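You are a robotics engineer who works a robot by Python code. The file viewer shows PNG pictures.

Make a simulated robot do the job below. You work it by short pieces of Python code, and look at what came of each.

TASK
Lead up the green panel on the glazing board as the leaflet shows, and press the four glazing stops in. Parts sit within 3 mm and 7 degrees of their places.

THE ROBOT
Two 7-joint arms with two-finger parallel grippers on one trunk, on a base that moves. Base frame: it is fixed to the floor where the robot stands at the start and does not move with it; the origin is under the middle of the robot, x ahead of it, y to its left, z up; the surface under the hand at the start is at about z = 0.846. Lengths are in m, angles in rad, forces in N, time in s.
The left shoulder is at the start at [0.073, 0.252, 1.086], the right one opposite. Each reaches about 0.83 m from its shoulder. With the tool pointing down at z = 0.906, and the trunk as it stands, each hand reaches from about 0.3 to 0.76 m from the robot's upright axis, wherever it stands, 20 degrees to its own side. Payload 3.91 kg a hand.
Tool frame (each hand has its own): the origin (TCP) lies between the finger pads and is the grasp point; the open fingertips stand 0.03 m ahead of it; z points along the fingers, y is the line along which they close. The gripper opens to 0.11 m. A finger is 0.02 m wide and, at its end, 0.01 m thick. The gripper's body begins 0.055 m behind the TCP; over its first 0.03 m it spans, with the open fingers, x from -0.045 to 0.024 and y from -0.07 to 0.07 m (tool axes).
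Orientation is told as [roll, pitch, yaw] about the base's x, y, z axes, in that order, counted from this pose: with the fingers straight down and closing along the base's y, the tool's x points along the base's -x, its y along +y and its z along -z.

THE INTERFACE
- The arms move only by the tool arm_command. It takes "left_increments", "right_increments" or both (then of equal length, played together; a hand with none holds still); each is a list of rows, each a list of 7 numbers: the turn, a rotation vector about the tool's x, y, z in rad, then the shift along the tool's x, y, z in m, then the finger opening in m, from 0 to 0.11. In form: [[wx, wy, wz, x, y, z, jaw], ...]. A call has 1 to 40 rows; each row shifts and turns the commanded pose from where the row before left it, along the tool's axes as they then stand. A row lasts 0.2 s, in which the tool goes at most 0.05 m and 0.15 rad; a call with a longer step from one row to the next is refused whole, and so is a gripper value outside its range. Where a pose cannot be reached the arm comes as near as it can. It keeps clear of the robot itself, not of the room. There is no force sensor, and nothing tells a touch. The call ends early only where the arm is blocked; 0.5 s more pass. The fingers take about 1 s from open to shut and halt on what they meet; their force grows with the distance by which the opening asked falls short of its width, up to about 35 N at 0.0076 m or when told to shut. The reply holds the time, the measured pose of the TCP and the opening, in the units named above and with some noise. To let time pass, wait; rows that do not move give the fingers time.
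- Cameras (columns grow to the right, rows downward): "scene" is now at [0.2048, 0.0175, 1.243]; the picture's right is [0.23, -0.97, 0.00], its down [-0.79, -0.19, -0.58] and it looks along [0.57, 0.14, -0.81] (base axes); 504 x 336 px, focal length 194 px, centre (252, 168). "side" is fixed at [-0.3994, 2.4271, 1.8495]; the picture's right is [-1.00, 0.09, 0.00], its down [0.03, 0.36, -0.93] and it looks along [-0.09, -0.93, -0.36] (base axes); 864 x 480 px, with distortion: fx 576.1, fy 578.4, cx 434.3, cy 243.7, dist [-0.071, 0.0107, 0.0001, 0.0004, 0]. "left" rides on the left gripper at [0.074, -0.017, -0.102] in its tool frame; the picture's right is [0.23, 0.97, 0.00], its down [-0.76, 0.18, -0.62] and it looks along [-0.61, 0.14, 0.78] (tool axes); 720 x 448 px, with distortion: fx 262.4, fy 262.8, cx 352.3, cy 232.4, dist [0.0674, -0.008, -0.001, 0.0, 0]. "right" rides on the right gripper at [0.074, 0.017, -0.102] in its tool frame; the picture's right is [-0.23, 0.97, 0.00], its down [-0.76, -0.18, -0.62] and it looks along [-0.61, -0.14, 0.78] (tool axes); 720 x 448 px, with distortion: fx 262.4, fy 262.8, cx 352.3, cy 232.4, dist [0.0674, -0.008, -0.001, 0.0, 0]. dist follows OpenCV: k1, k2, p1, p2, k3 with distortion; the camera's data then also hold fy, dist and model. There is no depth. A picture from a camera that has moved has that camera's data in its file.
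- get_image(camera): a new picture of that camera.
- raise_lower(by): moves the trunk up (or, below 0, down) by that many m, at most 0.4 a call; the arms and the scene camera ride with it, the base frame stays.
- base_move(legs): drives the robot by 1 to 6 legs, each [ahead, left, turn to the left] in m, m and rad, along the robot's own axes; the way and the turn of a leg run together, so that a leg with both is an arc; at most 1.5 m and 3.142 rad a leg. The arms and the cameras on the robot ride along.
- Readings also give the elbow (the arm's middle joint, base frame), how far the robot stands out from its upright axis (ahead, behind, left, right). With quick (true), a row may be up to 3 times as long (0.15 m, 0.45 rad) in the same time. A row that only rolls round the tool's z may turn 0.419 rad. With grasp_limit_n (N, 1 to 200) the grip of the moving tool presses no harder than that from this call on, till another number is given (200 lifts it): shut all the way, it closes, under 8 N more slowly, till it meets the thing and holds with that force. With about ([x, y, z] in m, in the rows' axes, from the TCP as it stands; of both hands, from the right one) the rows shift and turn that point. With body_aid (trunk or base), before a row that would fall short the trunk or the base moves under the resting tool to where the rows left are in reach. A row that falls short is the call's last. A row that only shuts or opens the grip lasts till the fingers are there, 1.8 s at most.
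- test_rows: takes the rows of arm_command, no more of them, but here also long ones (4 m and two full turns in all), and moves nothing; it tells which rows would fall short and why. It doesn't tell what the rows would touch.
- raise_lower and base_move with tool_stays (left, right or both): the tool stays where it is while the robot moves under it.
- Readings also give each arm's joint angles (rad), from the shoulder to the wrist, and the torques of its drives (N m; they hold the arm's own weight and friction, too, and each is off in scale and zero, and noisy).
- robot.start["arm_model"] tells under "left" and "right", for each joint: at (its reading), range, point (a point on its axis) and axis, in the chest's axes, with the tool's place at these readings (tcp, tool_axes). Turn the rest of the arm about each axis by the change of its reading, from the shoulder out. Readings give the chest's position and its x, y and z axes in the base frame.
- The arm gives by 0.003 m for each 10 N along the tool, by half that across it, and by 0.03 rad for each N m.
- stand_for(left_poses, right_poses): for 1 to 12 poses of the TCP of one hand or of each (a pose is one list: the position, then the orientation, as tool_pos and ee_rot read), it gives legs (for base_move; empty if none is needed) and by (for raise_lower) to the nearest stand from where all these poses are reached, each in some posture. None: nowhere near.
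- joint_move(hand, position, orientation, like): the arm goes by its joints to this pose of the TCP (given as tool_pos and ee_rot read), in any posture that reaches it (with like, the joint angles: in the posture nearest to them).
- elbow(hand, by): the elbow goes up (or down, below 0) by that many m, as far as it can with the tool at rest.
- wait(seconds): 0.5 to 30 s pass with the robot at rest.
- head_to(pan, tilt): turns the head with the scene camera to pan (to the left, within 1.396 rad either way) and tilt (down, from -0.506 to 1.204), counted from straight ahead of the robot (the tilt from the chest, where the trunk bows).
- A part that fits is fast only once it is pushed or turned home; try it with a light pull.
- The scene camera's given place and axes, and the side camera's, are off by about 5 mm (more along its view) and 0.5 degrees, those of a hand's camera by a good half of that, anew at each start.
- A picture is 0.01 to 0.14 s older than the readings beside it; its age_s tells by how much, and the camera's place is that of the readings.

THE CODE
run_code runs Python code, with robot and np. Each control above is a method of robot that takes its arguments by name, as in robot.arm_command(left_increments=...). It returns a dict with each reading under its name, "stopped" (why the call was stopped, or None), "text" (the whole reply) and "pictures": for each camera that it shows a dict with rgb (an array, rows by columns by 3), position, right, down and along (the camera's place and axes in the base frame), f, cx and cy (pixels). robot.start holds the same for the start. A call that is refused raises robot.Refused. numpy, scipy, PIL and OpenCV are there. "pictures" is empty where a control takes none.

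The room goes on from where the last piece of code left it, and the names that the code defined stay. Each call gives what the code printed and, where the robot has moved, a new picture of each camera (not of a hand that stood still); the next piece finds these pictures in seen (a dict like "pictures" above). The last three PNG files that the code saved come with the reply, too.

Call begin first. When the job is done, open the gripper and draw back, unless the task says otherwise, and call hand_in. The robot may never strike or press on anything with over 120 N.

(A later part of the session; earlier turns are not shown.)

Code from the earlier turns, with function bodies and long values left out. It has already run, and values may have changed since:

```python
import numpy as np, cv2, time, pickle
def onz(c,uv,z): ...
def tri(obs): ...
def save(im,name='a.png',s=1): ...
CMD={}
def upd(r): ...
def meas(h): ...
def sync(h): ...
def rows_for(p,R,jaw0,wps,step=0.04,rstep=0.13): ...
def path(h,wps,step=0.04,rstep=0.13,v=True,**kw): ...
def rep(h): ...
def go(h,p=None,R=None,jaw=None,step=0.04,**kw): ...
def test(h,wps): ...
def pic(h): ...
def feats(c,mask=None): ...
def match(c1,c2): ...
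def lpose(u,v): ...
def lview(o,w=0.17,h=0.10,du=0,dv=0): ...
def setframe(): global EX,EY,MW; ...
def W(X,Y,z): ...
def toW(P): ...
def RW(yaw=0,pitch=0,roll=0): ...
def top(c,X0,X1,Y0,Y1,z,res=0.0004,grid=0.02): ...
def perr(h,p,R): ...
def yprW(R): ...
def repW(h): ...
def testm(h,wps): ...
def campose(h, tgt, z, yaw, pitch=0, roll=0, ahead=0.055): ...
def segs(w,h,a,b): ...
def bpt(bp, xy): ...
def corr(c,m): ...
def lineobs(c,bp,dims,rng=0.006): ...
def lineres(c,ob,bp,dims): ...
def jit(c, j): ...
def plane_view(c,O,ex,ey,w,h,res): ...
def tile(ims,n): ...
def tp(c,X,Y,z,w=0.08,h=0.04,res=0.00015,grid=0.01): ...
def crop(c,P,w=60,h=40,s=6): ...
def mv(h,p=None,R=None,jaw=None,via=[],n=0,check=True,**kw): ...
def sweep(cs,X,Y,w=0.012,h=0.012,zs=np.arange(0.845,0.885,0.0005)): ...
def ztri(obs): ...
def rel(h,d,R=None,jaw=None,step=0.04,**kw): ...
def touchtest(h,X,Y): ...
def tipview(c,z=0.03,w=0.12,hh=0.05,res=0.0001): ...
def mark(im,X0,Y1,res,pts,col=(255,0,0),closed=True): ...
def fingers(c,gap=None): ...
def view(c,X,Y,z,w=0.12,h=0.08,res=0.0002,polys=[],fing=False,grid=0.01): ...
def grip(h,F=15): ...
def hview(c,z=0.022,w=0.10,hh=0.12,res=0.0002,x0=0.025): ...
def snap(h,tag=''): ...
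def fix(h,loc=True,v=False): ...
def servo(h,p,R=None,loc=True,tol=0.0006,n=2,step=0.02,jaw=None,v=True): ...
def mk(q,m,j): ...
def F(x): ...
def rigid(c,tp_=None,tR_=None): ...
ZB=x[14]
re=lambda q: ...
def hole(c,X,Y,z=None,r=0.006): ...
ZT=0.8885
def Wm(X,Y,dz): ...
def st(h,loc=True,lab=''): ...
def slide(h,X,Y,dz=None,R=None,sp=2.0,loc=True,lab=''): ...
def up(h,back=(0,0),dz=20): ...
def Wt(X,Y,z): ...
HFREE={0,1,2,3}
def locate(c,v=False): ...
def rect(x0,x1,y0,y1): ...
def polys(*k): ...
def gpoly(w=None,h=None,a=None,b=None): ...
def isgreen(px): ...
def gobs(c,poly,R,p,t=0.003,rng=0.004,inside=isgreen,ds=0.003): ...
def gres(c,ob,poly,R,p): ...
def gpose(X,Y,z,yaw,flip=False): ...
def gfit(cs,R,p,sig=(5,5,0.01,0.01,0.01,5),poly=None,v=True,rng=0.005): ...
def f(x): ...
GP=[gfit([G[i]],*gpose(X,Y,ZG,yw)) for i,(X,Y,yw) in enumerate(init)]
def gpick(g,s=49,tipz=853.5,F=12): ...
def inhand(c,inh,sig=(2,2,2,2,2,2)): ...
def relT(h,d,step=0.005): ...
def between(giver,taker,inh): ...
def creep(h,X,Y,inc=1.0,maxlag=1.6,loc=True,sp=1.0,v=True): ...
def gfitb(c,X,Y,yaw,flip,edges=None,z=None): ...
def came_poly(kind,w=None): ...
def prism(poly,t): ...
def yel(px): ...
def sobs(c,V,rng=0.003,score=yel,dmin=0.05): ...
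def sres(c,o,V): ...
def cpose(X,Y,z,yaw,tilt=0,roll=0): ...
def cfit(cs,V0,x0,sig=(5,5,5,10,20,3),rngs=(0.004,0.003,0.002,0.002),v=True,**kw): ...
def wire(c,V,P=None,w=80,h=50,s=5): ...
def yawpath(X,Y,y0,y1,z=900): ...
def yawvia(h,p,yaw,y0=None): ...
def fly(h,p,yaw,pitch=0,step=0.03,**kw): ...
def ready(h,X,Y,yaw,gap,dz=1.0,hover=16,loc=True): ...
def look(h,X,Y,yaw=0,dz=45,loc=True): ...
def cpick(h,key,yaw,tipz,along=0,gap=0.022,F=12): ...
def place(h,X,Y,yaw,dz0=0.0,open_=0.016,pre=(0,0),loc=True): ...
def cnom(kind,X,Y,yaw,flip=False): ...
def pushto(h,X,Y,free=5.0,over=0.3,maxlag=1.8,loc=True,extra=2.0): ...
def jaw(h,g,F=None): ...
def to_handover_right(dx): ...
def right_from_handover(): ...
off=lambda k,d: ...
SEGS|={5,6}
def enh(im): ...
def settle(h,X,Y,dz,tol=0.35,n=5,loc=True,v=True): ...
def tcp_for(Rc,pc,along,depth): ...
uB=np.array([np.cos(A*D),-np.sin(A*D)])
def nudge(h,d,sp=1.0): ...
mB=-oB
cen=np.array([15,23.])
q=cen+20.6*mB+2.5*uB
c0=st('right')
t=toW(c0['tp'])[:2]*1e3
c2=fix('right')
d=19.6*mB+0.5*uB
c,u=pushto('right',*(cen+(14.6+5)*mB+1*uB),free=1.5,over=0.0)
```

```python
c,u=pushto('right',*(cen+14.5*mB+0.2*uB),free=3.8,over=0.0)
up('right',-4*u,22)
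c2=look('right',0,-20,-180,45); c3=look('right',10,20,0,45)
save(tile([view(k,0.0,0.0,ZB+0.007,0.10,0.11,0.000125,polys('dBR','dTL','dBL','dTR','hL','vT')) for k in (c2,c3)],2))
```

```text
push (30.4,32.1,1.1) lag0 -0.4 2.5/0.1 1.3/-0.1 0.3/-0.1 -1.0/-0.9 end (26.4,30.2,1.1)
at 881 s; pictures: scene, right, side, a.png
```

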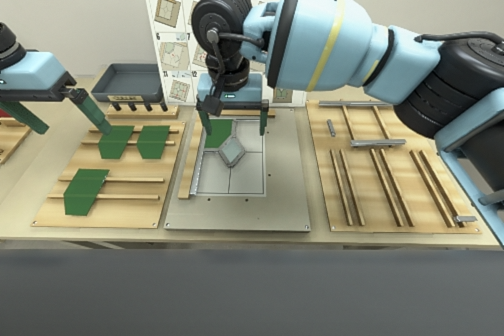

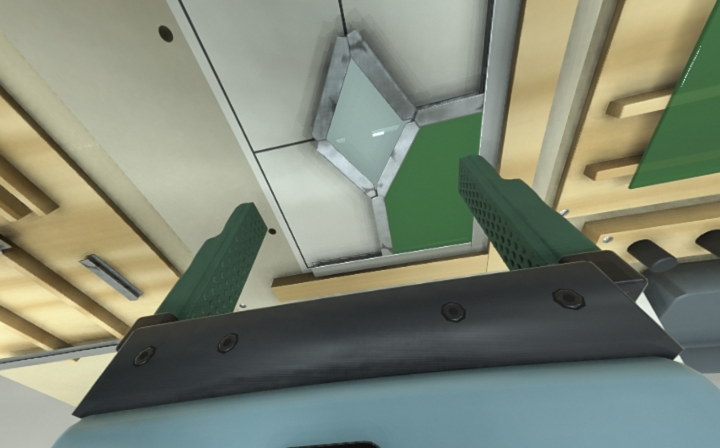

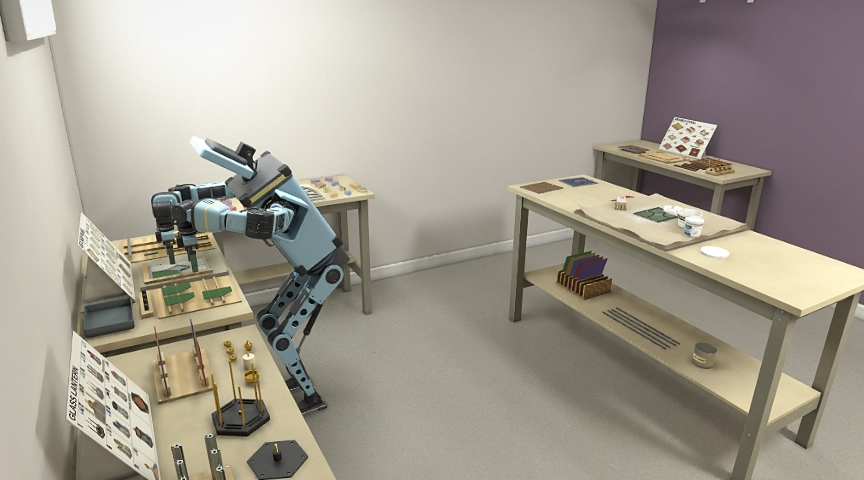

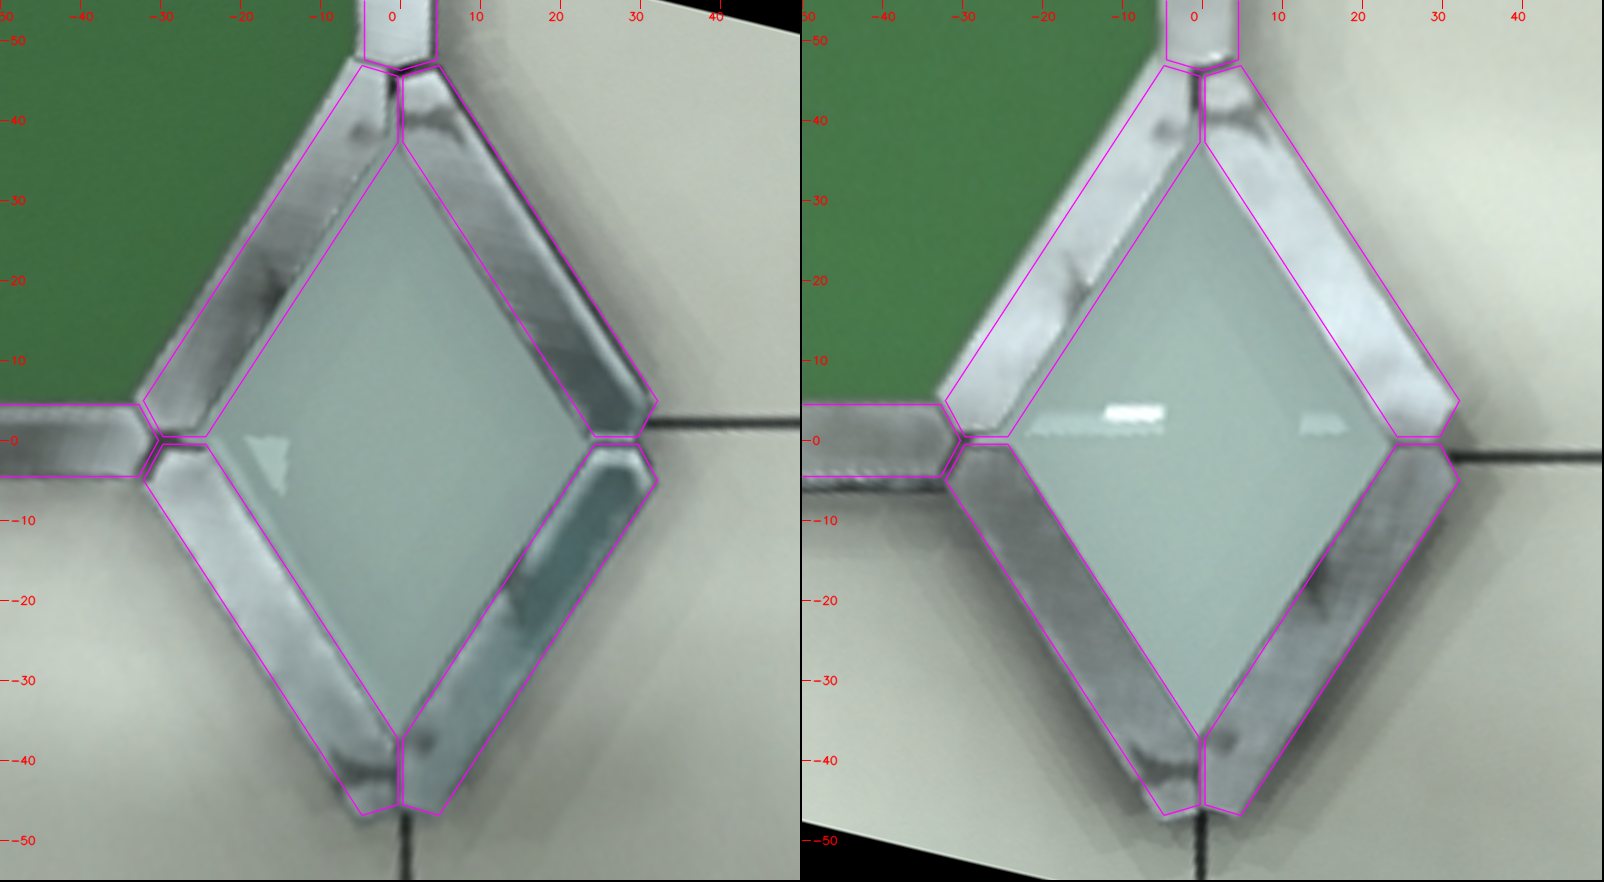

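```python
fly('right',W(0.30,-0.04,1.0),0)
fly('left',Wt(-207,30,900),0)
inh,c1,c2=gpick(GP[0],s=40,tipz=857.2); inh=inhand(c2,inh)
```

```text
left servo [-209.3   44.4  903.1] [ 1.3 -0.3  0.3] err [-2.2  0.8  1.1] it 1 gap 85.7
glass at [-208.2   28.2  860.3] yaw 1.4 normal [0. 0. 1.] n [[22, 15, 16, 12, 30]] rms 0.22
left true [-207.3   42.8  886.2] [ 1.2 -0.2  0.3] err [ 1.3  0.1 -1. ] gap 85.7
grip gap 71.9 None
left true [-207.4   43.5  886.9] [ 1.2 -0.2  0.3] err [ 1.1  0.8 -0.3] gap 71.9
glass at [-206.9   27.3  860.3] yaw 1.0 normal [-0.  0.  1.] n [[22, 7, 16, 12, 21]] rms 0.16
left true [-208.7   43.2  912.2] [ 1.2 -0.2  0.3] err [-0.2  0.5  0. ] gap 71.9
in hand [16.2 -0.4 26.4] normal [-0.009  0.005 -1.   ] long axis [-1.    -0.005  0.009] n [ 3 11 15 12 25]
at 893 s; pictures: scene, right, left, side
```

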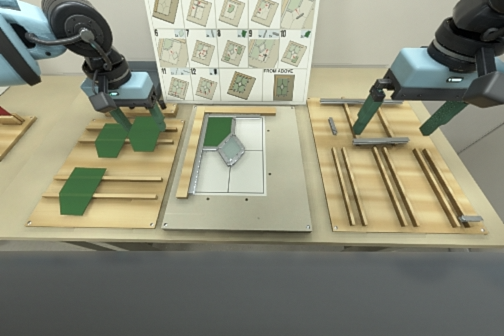

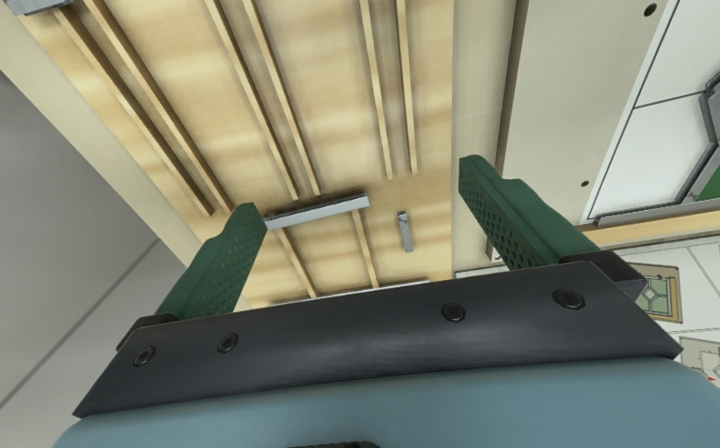

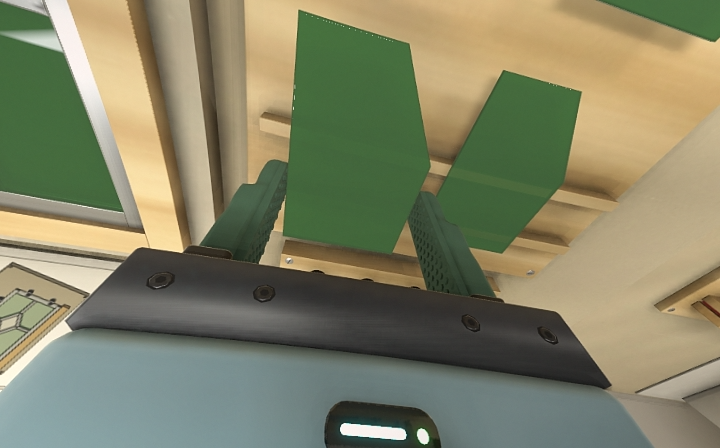

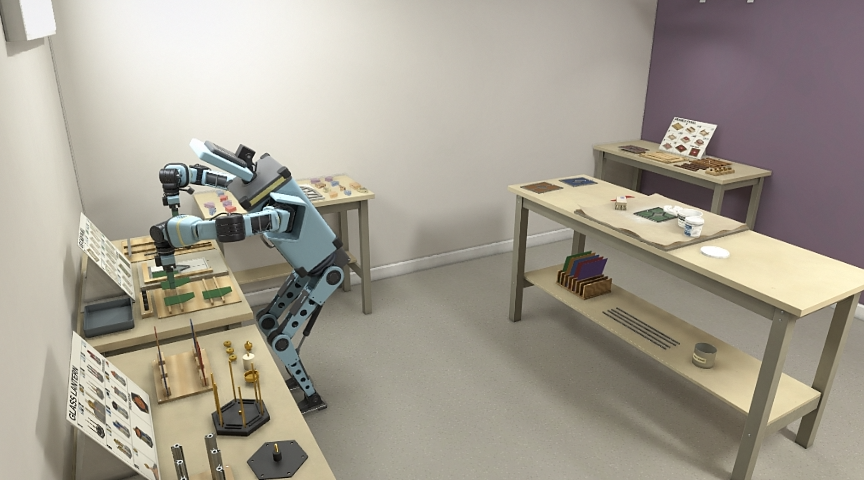

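```python
rel('left',(0,0,15),step=0.01); fly('left',Wm(60,62,35),0,step=0.02)
c=place('left',60,62.8,0,open_=0.078)
c=look('left',60,60,0,45); g=gfit([c],*gpose(60,47,ZB*1e3+1.5,0))
fly('left',W(-0.28,-0.04,0.98),0)
save(view(c,0.05,0.05,ZB+0.003,0.14,0.14,0.00025))
```

```text
place left tip (60.9 62.0 -0.5) lag (0.9 -0.8 -0.2) ypr [-0.2  0.   0.2] gap 71.9
glass at [ 59.8  46.6 860.4] yaw -0.3 normal [-0.  0.  1.] n [[21, 19, 15, 11, 34]] rms 0.19
at 907 s; pictures: scene, left, side, a.png
```

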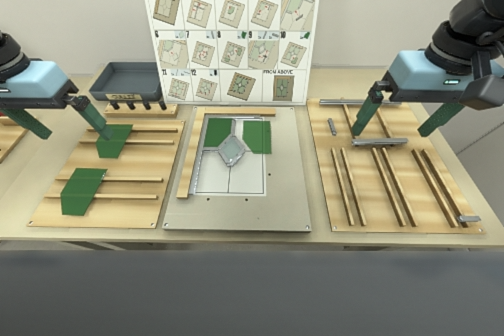

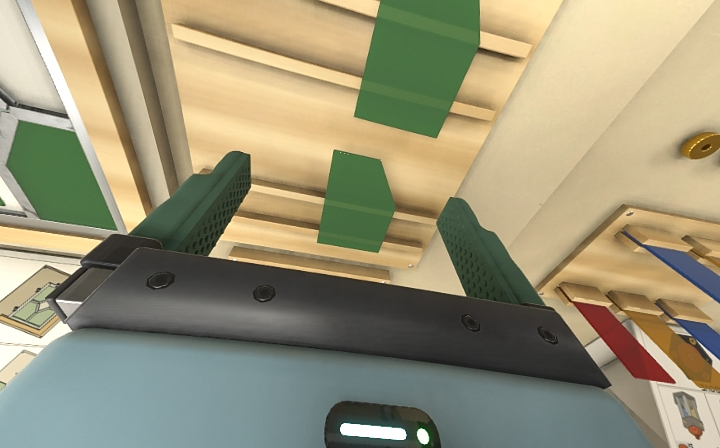

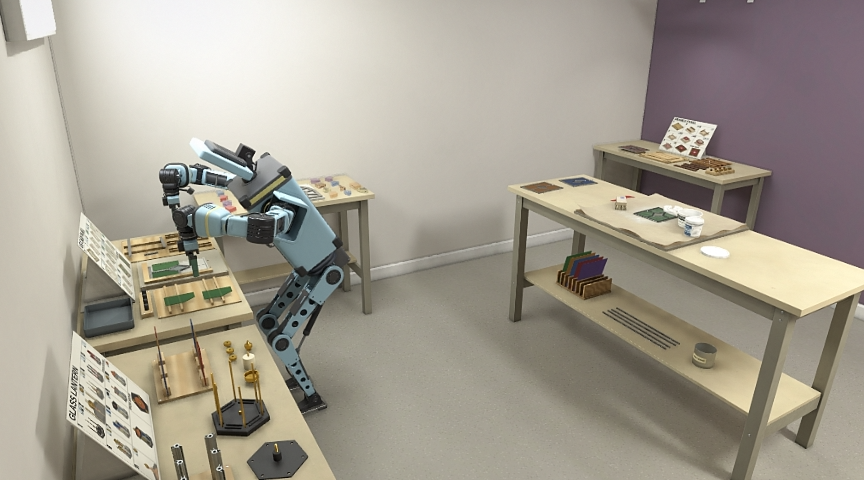

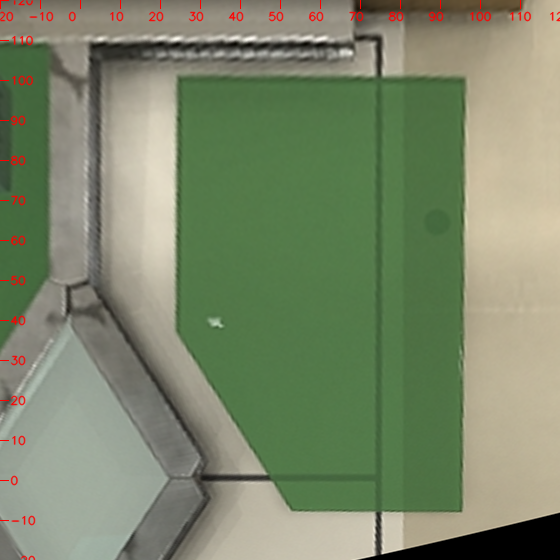

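```python
HFREE-={3}; SEGS-={3}
fly('right',Wm(150,30,40),-90)
ready('right',111,50,-90,0.05,dz=0.7)
c,u=pushto('right',95.8,50,free=1,over=0); up('right',-4*u,22)
ready('right',59,-24,-180,0.006,dz=0.7)
c,u=pushto('right',59,-8.4,free=5,over=0); up('right',-4*u,22)
c2=look('right',60,30,-180,45); gfitb(c2,49.8,56,0,False,[1,2,3,4])
save(view(c2,0.04,0.055,ZB+0.004,0.12,0.14,0.0002))
```

```text
ready right tip (111.1 49.6 0.6) lag (0.1 -0.4 -0.1) ypr [-90.2   0.2   0. ] gap 49.7
push (98.1,49.8,2.5) lag0 1.3 1.0/0.2 0.5/0.6 -0.1/0.6 end (95.7,49.8,2.5)
ready right tip (58.4 -24.2 0.1) lag (-0.6 -0.2 -0.6) ypr [-180.2    0.3    0.2] gap 5.6
push (59.4,-13.9,-0.3) lag0 0.5 4.5/-0.0 3.7/0.2 2.8/0.3 2.6/1.1 0.8/0.3 -0.1/0.2 end (59.5,-8.3,-0.4)
pane (52.3 56.5) yaw -0.1 [ 0 18 16 12 29] rms 0.26
at 940 s; pictures: scene, right, side, a.png
```

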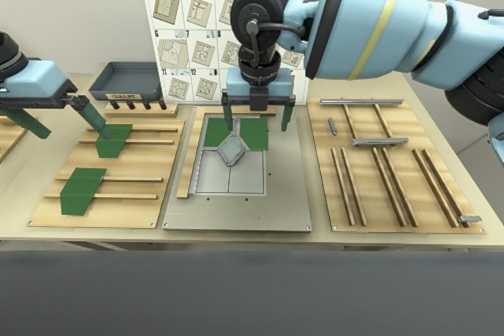

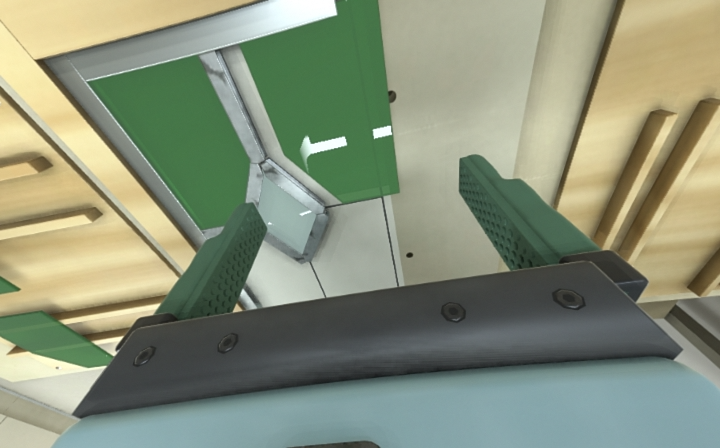

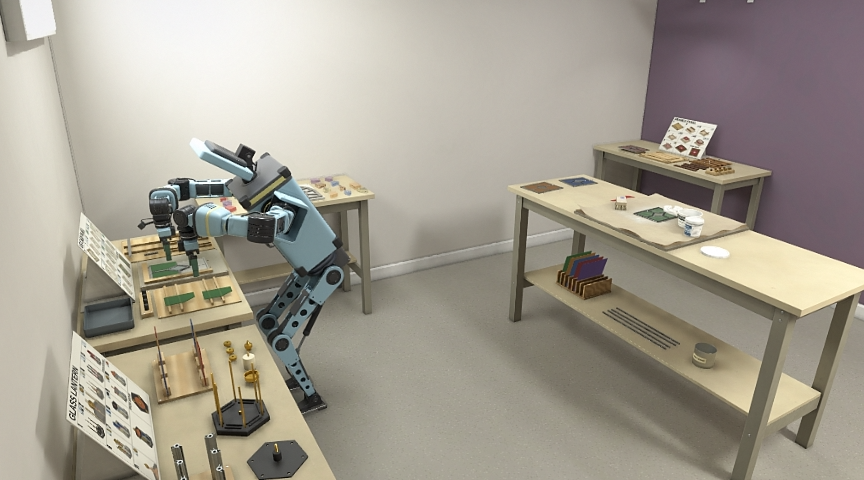

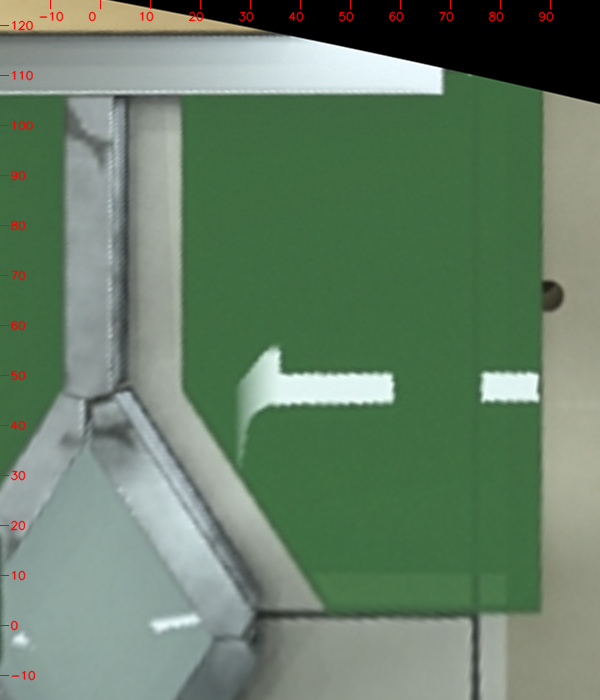

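```python
def pushto(h,X,Y,free=5.0,over=0.2,maxlag=1.8,loc=True,dz=None,seg=5.0):
    p0=toW(CMD[h][0])[:2]*1e3; T=np.array([X,Y],float); d=T-p0; L=np.linalg.norm(d); u=d/L; log=[]
    Z={'z':CMD[h][0][2]}; zt=(Z['z']-ZT)*1e3 if dz is None else dz
    def to(q,sp):
        p=Wm(q[0],q[1],0); p[2]=Z['z']; go(h,p,step=sp*1e-3,v=False); c=fix(h,loc); t=toW(c['tp'])*1e3; ez=t[2]-ZT*1e3-zt
        if abs(ez)>0.5: Z['z']-=np.clip(0.6*ez,-0.5,0.8)*1e-3
        return c,t,(q-t[:2])@u
    F=max(L-free,0.01); n=int(np.ceil(F/seg))
    for i in range(1,n+1):
        q=p0+u*F*i/n; c,t,lag0=to(q,1.5); log.append('(%.1f,%.1f,%.1f)%.1f'%(t[0],t[1],t[2]-ZT*1e3,lag0))
        if lag0>2.5: break
    if lag0>2.5: log.append('RESIST early')
    else:
        lag0=min(lag0,0.8)
        for i in range(30):
            rem=(T-t[:2])@u+over
            if rem<0.3: break
            q=q+u*min(1.0,max(0.4,0.7*rem)); c,t,lag=to(q,1.0); log.append('%.1f/%.1f'%((T-t[:2])@u,lag-lag0))
            if lag-lag0>maxlag: log.append('RESIST'); break
    print('push',' '.join(log),'end (%.1f,%.1f,%.1f)'%(t[0],t[1],t[2]-ZT*1e3)); return c,u
HFREE|={3}
ready('right',103,56,-90,0.06,dz=0.5)
c,u=pushto('right',83.3,56,free=6,over=0); up('right',-4*u,22)
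c2=look('right',70,35,-90,50); gfitb(c2,37.5,56,0,False,[3,4])
save(view(c2,0.025,0.035,ZB+0.007,0.13,0.18,0.0002,polys('dBR','dTL','dBL','dTR','hL','vT','bT')))
```

```text
ready right tip (102.9 56.5 0.6) lag (-0.1 0.5 0.1) ypr [-90.1  -0.4  -0.2] gap 61.8
push (99.5,55.3,0.6)1.0 (93.8,55.2,1.0)-0.1 (90.4,55.7,0.6)1.1 6.1/0.3 5.0/0.2 2.8/-1.0 2.8/-0.0 1.8/-0.0 0.9/0.1 0.0/-0.1 end (83.3,54.7,0.0)
pane (38.3 56.0) yaw -0.2 [ 0  0  0  0 30] rms 0.05
at 960 s; pictures: scene, right, side, a.png
```

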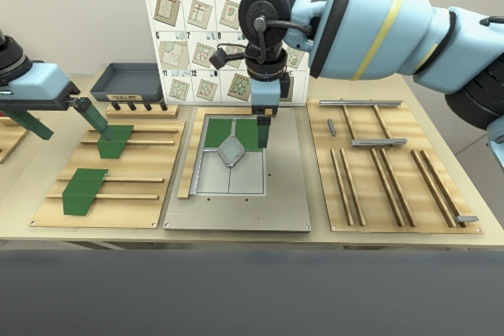

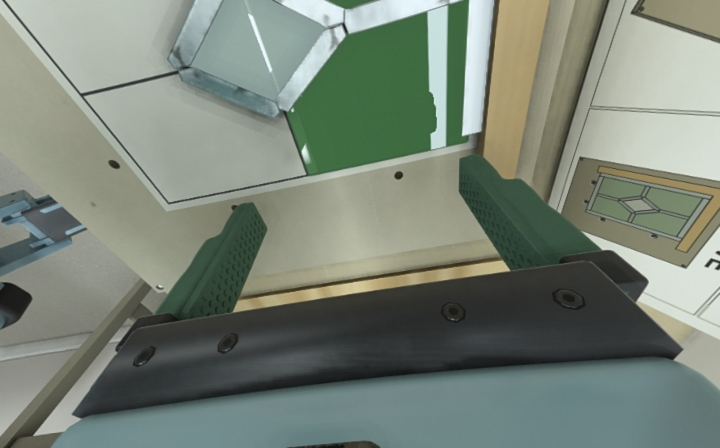

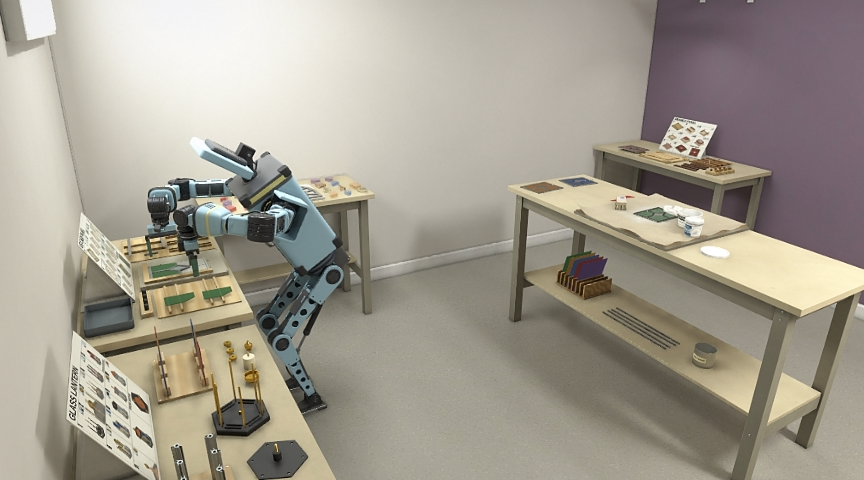

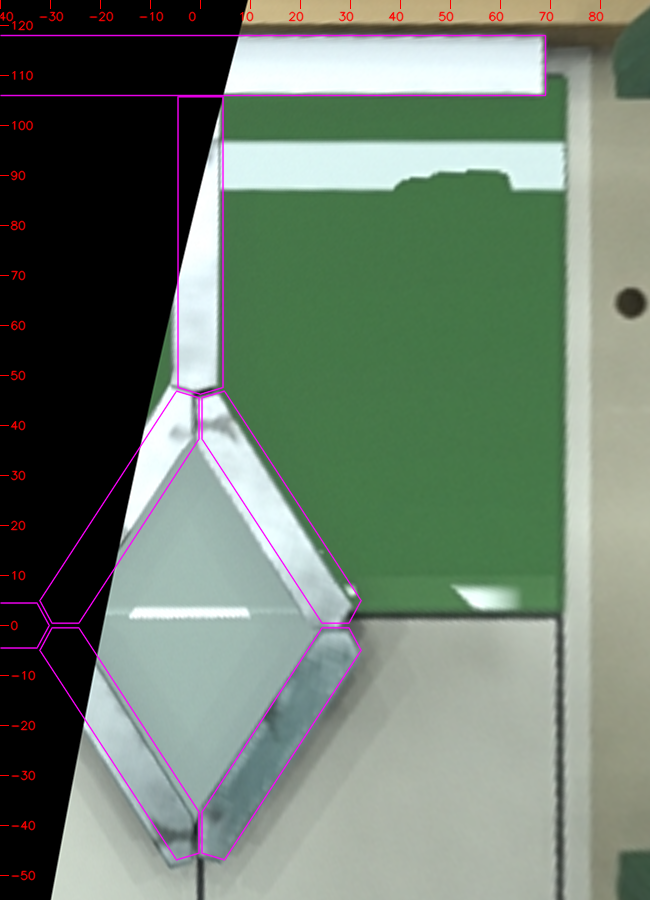

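```python
fly('right',W(0.30,-0.04,1.0),0)
inh,c1,c2=gpick(GP[1],s=38,tipz=857.2); inh=inhand(c2,inh)
rel('left',(0,0,20),step=0.01)
fly('left',Wt(-230,-40,915),60,step=0.02); fly('left',Wm(-16,-100,50),180,step=0.02)
c=fix('left'); inh=inhand(c,inh)
Yt=-106-inh[1][0]*1e3
c=place('left',-16,Yt,180,open_=0.078)
c=look('left',-16,-125,180,45); g=gfit([c],*gpose(-16,-106,ZB*1e3+1.5,180))
fly('left',Wm(-150,-60,70),90); fly('left',W(-0.28,-0.04,0.98),0)
save(view(c,-0.02,-0.09,ZB+0.003,0.14,0.17,0.00025))
```

```text
left servo [-304.1   43.3  901.5] [ 0.4  0.  -0. ] err [ 0.4 -0.1 -0.5] it 1 gap 85.9
glass at [-304.9   25.8  860.3] yaw 0.1 normal [-0.  0.  1.] n [[22, 14, 16, 12, 30]] rms 0.19
left true [-304.3   43.   888.2] [ 0.4  0.  -0. ] err [0.7 0.6 1. ] gap 85.9
grip gap 72.0 None
left true [-304.4   43.   888.1] [ 0.4  0.  -0. ] err [0.5 0.6 0.9] gap 72.0
glass at [-303.9   26.2  860.3] yaw 0.0 normal [-0.  0.  1.] n [[22, 8, 16, 12, 23]] rms 0.17
left true [-304.6   43.6  912.8] [ 0.3 -0.   0. ] err [0.3 1.2 0.6] gap 72.0
in hand [16.5 -0.3 27.8] normal [-0.006 -0.    -1.   ] long axis [-1.    -0.007  0.006] n [ 7 11 15 12 25]
in hand [16.6 -0.3 27.8] normal [-0.006  0.001 -1.   ] long axis [-1.    -0.005  0.005] n [22 12 16 11 24]
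place left tip (-16.0 -122.5 -0.2) lag (0.0 0.1 0.1) ypr [-180.     0.1   -0. ] gap 72.0
glass at [ -16.3 -105.7  860.4] yaw 179.7 normal [-0.  0.  1.] n [[22, 18, 15, 10, 34]] rms 0.12
at 993 s; pictures: scene, right, left, side, a.png
```

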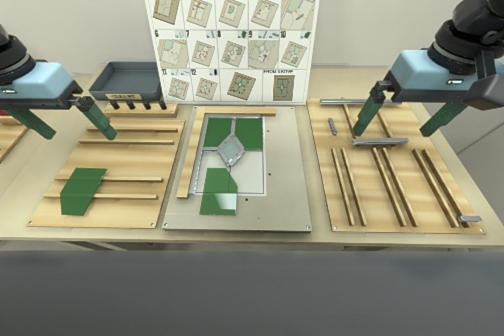

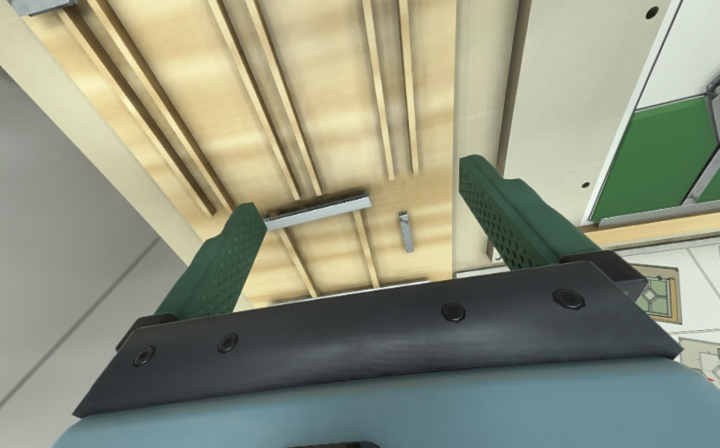

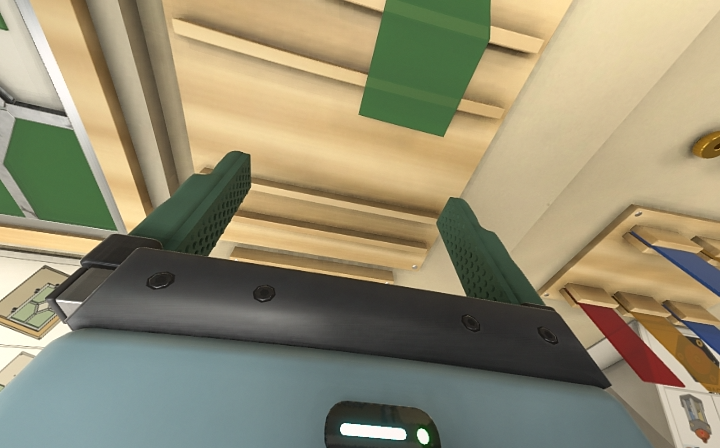

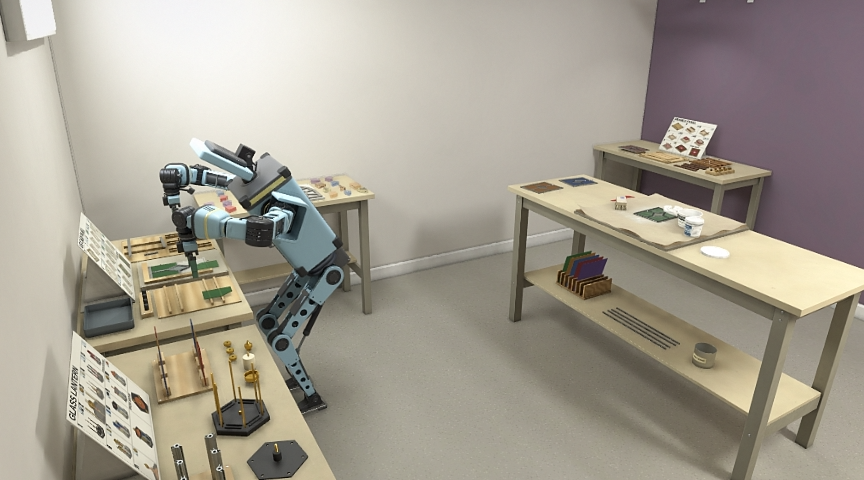

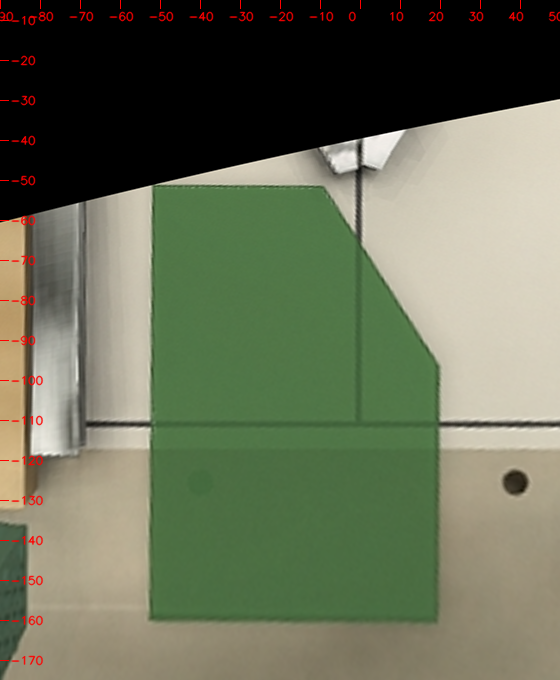

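```python
fly('right',Wm(120,-100,45),-90)
ready('right',34,-119,-90,0.022,dz=0.5)
c,u=pushto('right',15.7,-119,free=1,over=0); up('right',-4*u,22)
ready('right',-32,-174.5,-180,0.03,dz=0.5)
c,u=pushto('right',-32,-144.2,free=1,over=0); up('right',-4*u,22)
c2=look('right',-25,-110,-180,45); g=gfitb(c2,-30.3,-79.7,180,False,[0,1,2,3,4],z=ZB*1e3+1.5)
save(view(c2,-0.03,-0.07,ZB+0.003,0.12,0.16,0.00025))
```

```text
ready right tip (33.9 -118.7 0.9) lag (-0.1 0.3 0.4) ypr [-89.7  -0.3  -0.2] gap 23.0
push (30.1,-119.5,0.9)0.4 (26.7,-119.8,0.3)1.3 (22.0,-119.7,0.4)1.0 (18.4,-119.7,0.3)1.7 0.4/-0.4 -0.2/-0.6 end (15.5,-119.1,0.4)
ready right tip (-32.7 -173.8 1.3) lag (-0.7 0.7 0.8) ypr [-180.1   -0.    -0.1] gap 30.3
push (-32.7,-169.1,2.1)-0.5 (-33.0,-165.5,2.4)0.8 (-32.6,-161.2,2.3)1.4 (-32.8,-155.8,2.3)0.8 (-32.8,-151.7,2.2)1.6 (-32.8,-147.3,2.0)2.1 2.3/1.5 1.8/2.0 RESIST end (-33.1,-146.0,2.1)
pane (-31.2 -82.6) yaw 180.0 [22 19  8 12  5] rms 0.20
at 1030 s; pictures: scene, right, side, a.png
```

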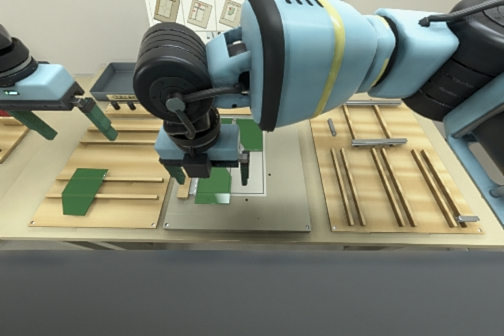

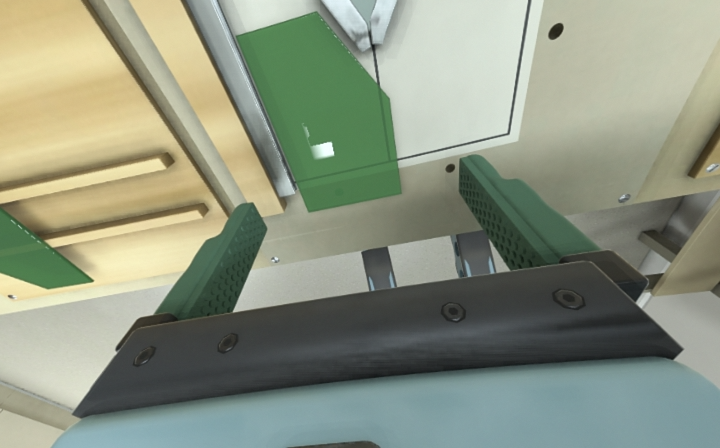

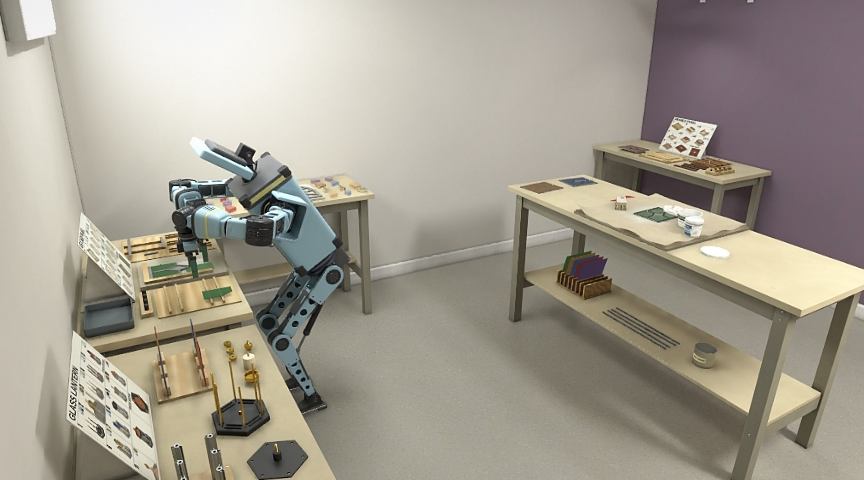

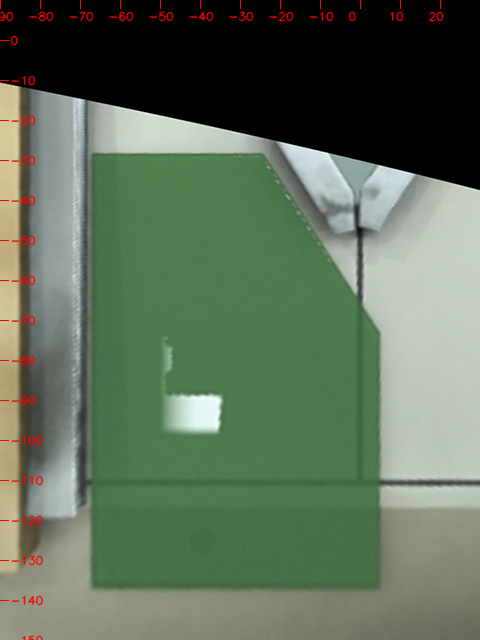

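```python
def runup(h,X,Y,u,yaw,gap,dz=0.2,back=9.0):
    """(X,Y): TCP at first contact. Ends 2 mm before it, moving along u, with the tips at dz."""
    T=np.array([X,Y],float); u=np.array(u,float)
    ready(h,*(T-back*u),yaw,gap,dz=dz+0.3); z=CMD[h][0][2]
    for s in (back*0.62,3.5,2.5,2.0,2.0,2.0):
        p=Wm(*(T-s*u),0); p[2]=z; go(h,p,step=0.0015,v=False); c=fix(h); t=toW(c['tp'])*1e3; ez=t[2]-ZT*1e3-dz
        if s<=2.5 and ez<0.55: break
        if ez>0.3: z-=min(0.8*ez,1.0)*1e-3
    print('runup (%.1f,%.1f,%.1f)'%(t[0],t[1],t[2]-ZT*1e3),'cmd z %.1f'%((z-ZT)*1e3))
    assert ez<0.9
def gpush(h,X,Y,u,dist,yaw,gap,free=5,over=0.0,dz=0.2,**kw):
    u=np.array(u,float); runup(h,X,Y,u,yaw,gap,dz)
    c,_=pushto(h,*(np.array([X,Y])+dist*u),free=free,over=over,dz=dz+0.2,**kw); up(h,-4*u,22); return c
gpush('right',14.8,-95,(-1,0),6.6,-90,0.024,free=5)
c2=look('right',-25,-110,-180,45); g=gfitb(c2,-37.8,-82.6,180,False,[0,1,2,3])
```

```text
ready right tip (23.8 -95.4 1.2) lag (0.0 -0.4 0.7) ypr [-89.9   0.    0. ] gap 23.7
runup (17.0,-95.2,-0.2) cmd z -0.5
push (13.6,-95.5,-0.2)0.4 3.2/-1.2 3.2/-0.2 1.8/-0.6 0.8/-0.5 0.8/-0.0 -0.1/-0.4 end (8.1,-95.3,-0.1)
pane (-37.9 -82.5) yaw 180.5 [22  8 16 11  0] rms 0.25
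at 1054 s; pictures: scene, side
```

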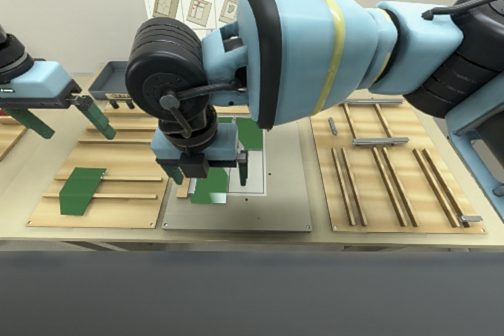

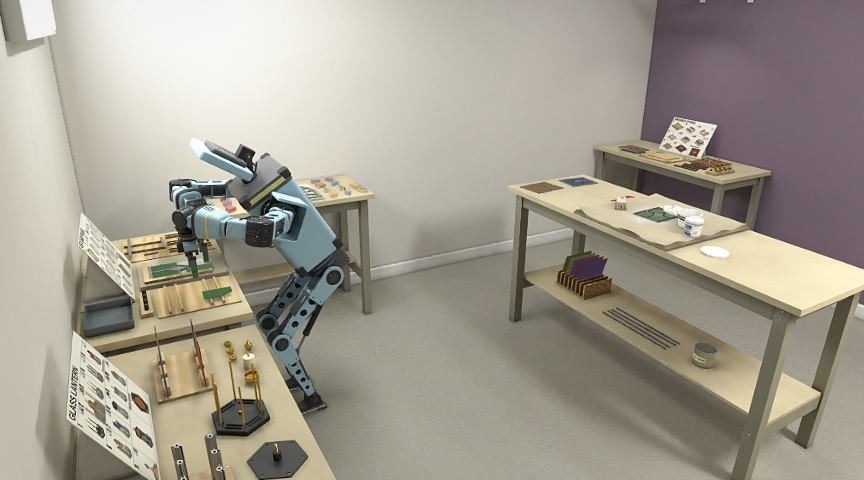

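```python
HFREE|={0}
c=gpush('right',-38,-147,(0,1),26.8,-180,0.03,free=7)
c2=look('right',-20,-75,-180,55); g=gfitb(c2,-37.5,-56,180,False,[0,1])
c3=look('right',15,10,0,60)
save(tile([view(k,0.0,y,ZB+0.007,0.17,0.16,0.0002,polys('dBR','dTL','dBL','dTR','hL','vT','bT','bL')) for k,y in ((c2,-0.05),(c3,0.03))],2))
```

```text
ready right tip (-37.6 -156.3 0.4) lag (0.4 -0.3 -0.1) ypr [-179.8   -0.1    0.1] gap 32.1
runup (-38.1,-149.4,0.5) cmd z 0.5
push (-37.8,-145.2,0.2)0.2 (-38.0,-140.9,0.6)0.4 (-37.9,-136.0,0.5)-0.1 (-37.7,-132.5,0.0)0.9 (-37.9,-127.3,0.8)0.1 6.4/0.2 5.3/0.2 4.6/0.4 2.9/-0.3 1.8/-0.3 1.8/0.6 -0.2/-0.3 end (-37.2,-120.0,0.9)
pane (-37.5 -55.5) yaw 180.1 [20  0  0  0  0] rms 0.07
at 1083 s; pictures: scene, right, side, a.png
```

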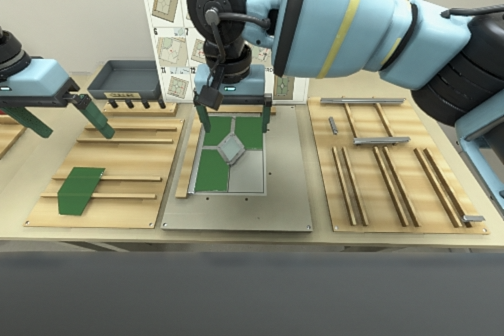

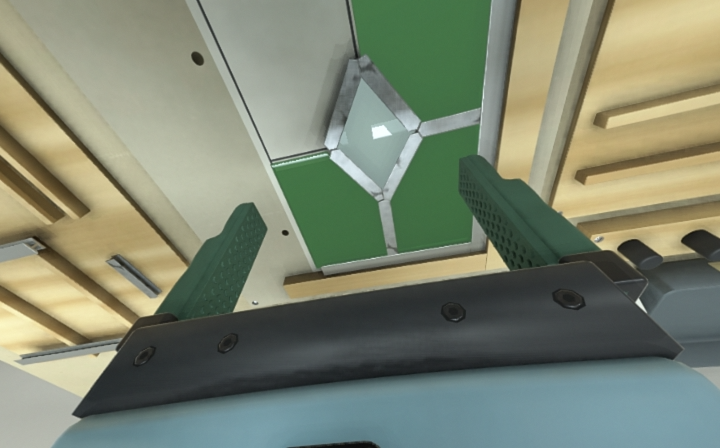

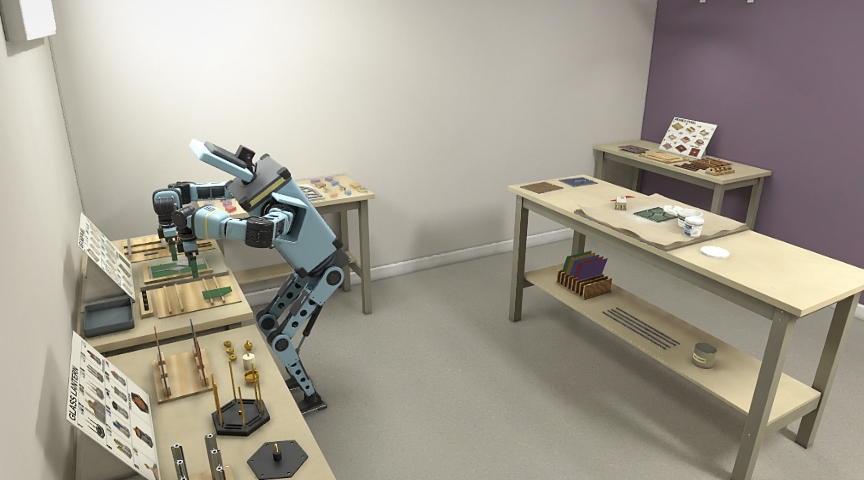

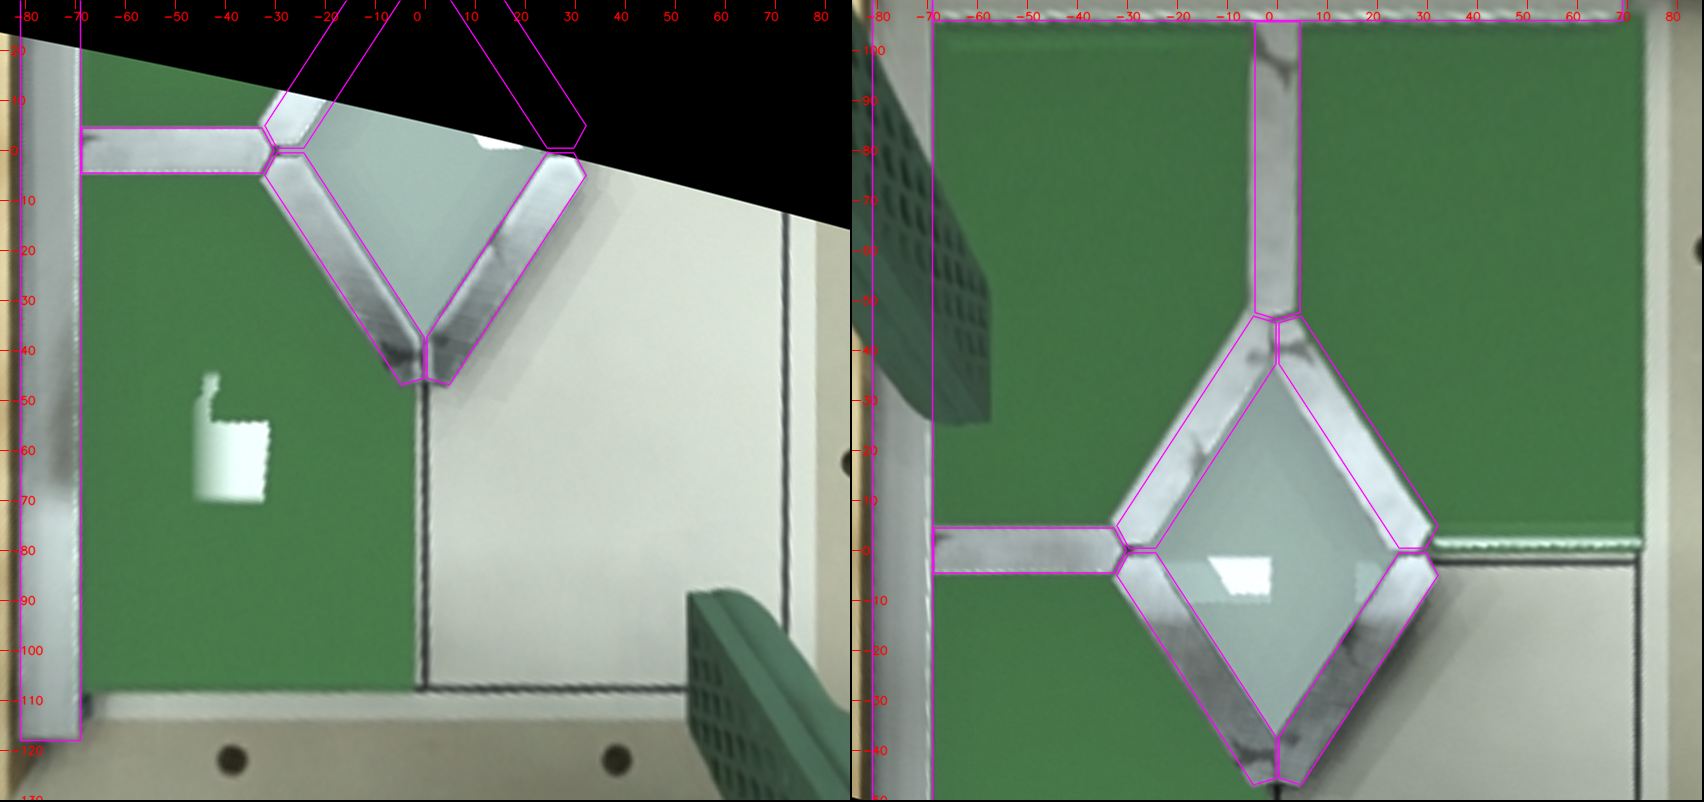

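```python
SEGS={1,3,5}
fly('right',Wt(240,80,915),2.3)
c1,c2=cpick('right','vA',2.3,845.2)
```

```text
right servo [263.7  94.9 891.2] [ 2.1 -0.1 -0.1] err [-0.7  0.3 -0. ] it 1 gap 21.6
[264.1  93.6 849.2 -87.4  -0.   -0. ] [72] rms 0.19 mean 0.18
right true [264.   94.8 875.9] [ 2.1 -0.2 -0.1] err [-0.1  1.2  0.7] gap 21.6
grip gap 9.0 None
right true [263.9  94.7 876.1] [ 2.1 -0.4 -0. ] err [-0.3  1.1  0.9] gap 9.0
top face at tool z 23.1
at 1098 s; pictures: scene, right, side, a.png
```

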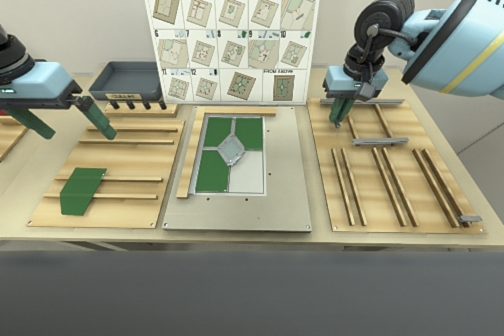

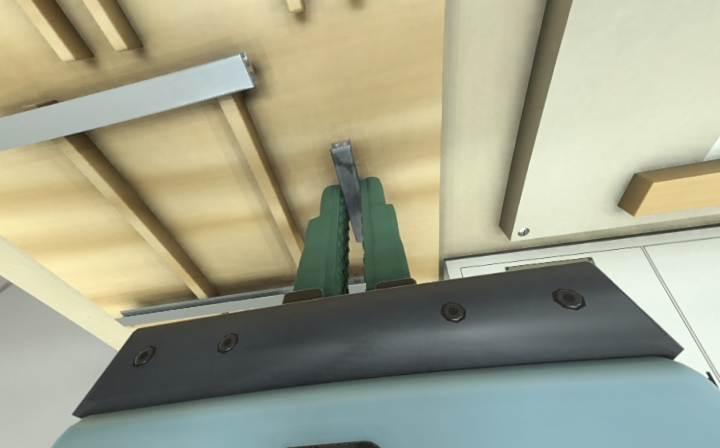

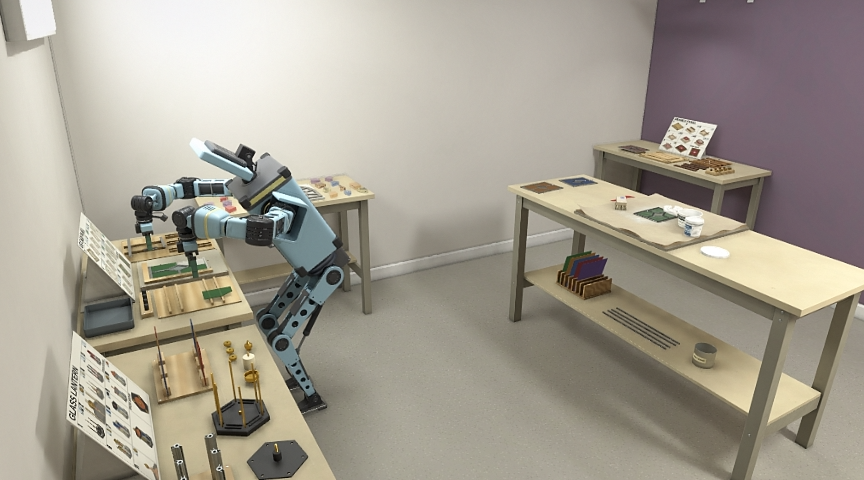

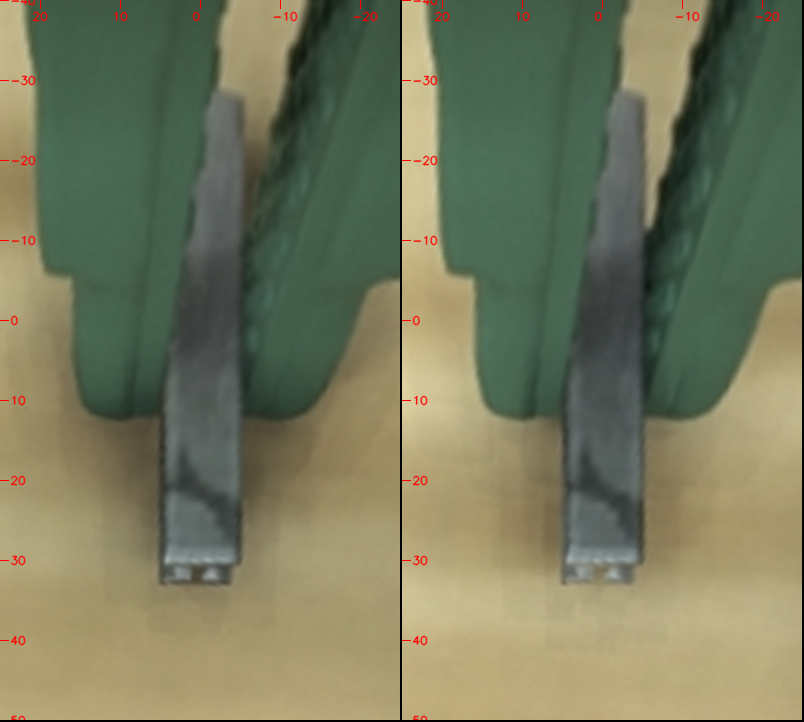

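```python
rel('right',(0,0,30),step=0.015); fly('right',Wm(150,-20,45),0)
c=place('right',21,-76.7,0)
ready('right',42,-78,-90,0.026,dz=0.8)
c1=fix('right')
save(view(c1,0.01,-0.075,ZB+0.007,0.07,0.09,0.000125,polys('vB')+[off('vB',[21,-1.5])]))
```

```text
place right tip (21.0 -77.3 -0.2) lag (-0.0 -0.6 0.1) ypr [ 0.2  0.1 -0.3] gap 9.0
ready right tip (42.5 -78.0 0.7) lag (0.5 -0.0 -0.1) ypr [-90.1  -0.2  -0.1] gap 26.1
at 1113 s; pictures: scene, right, side, a.png
```

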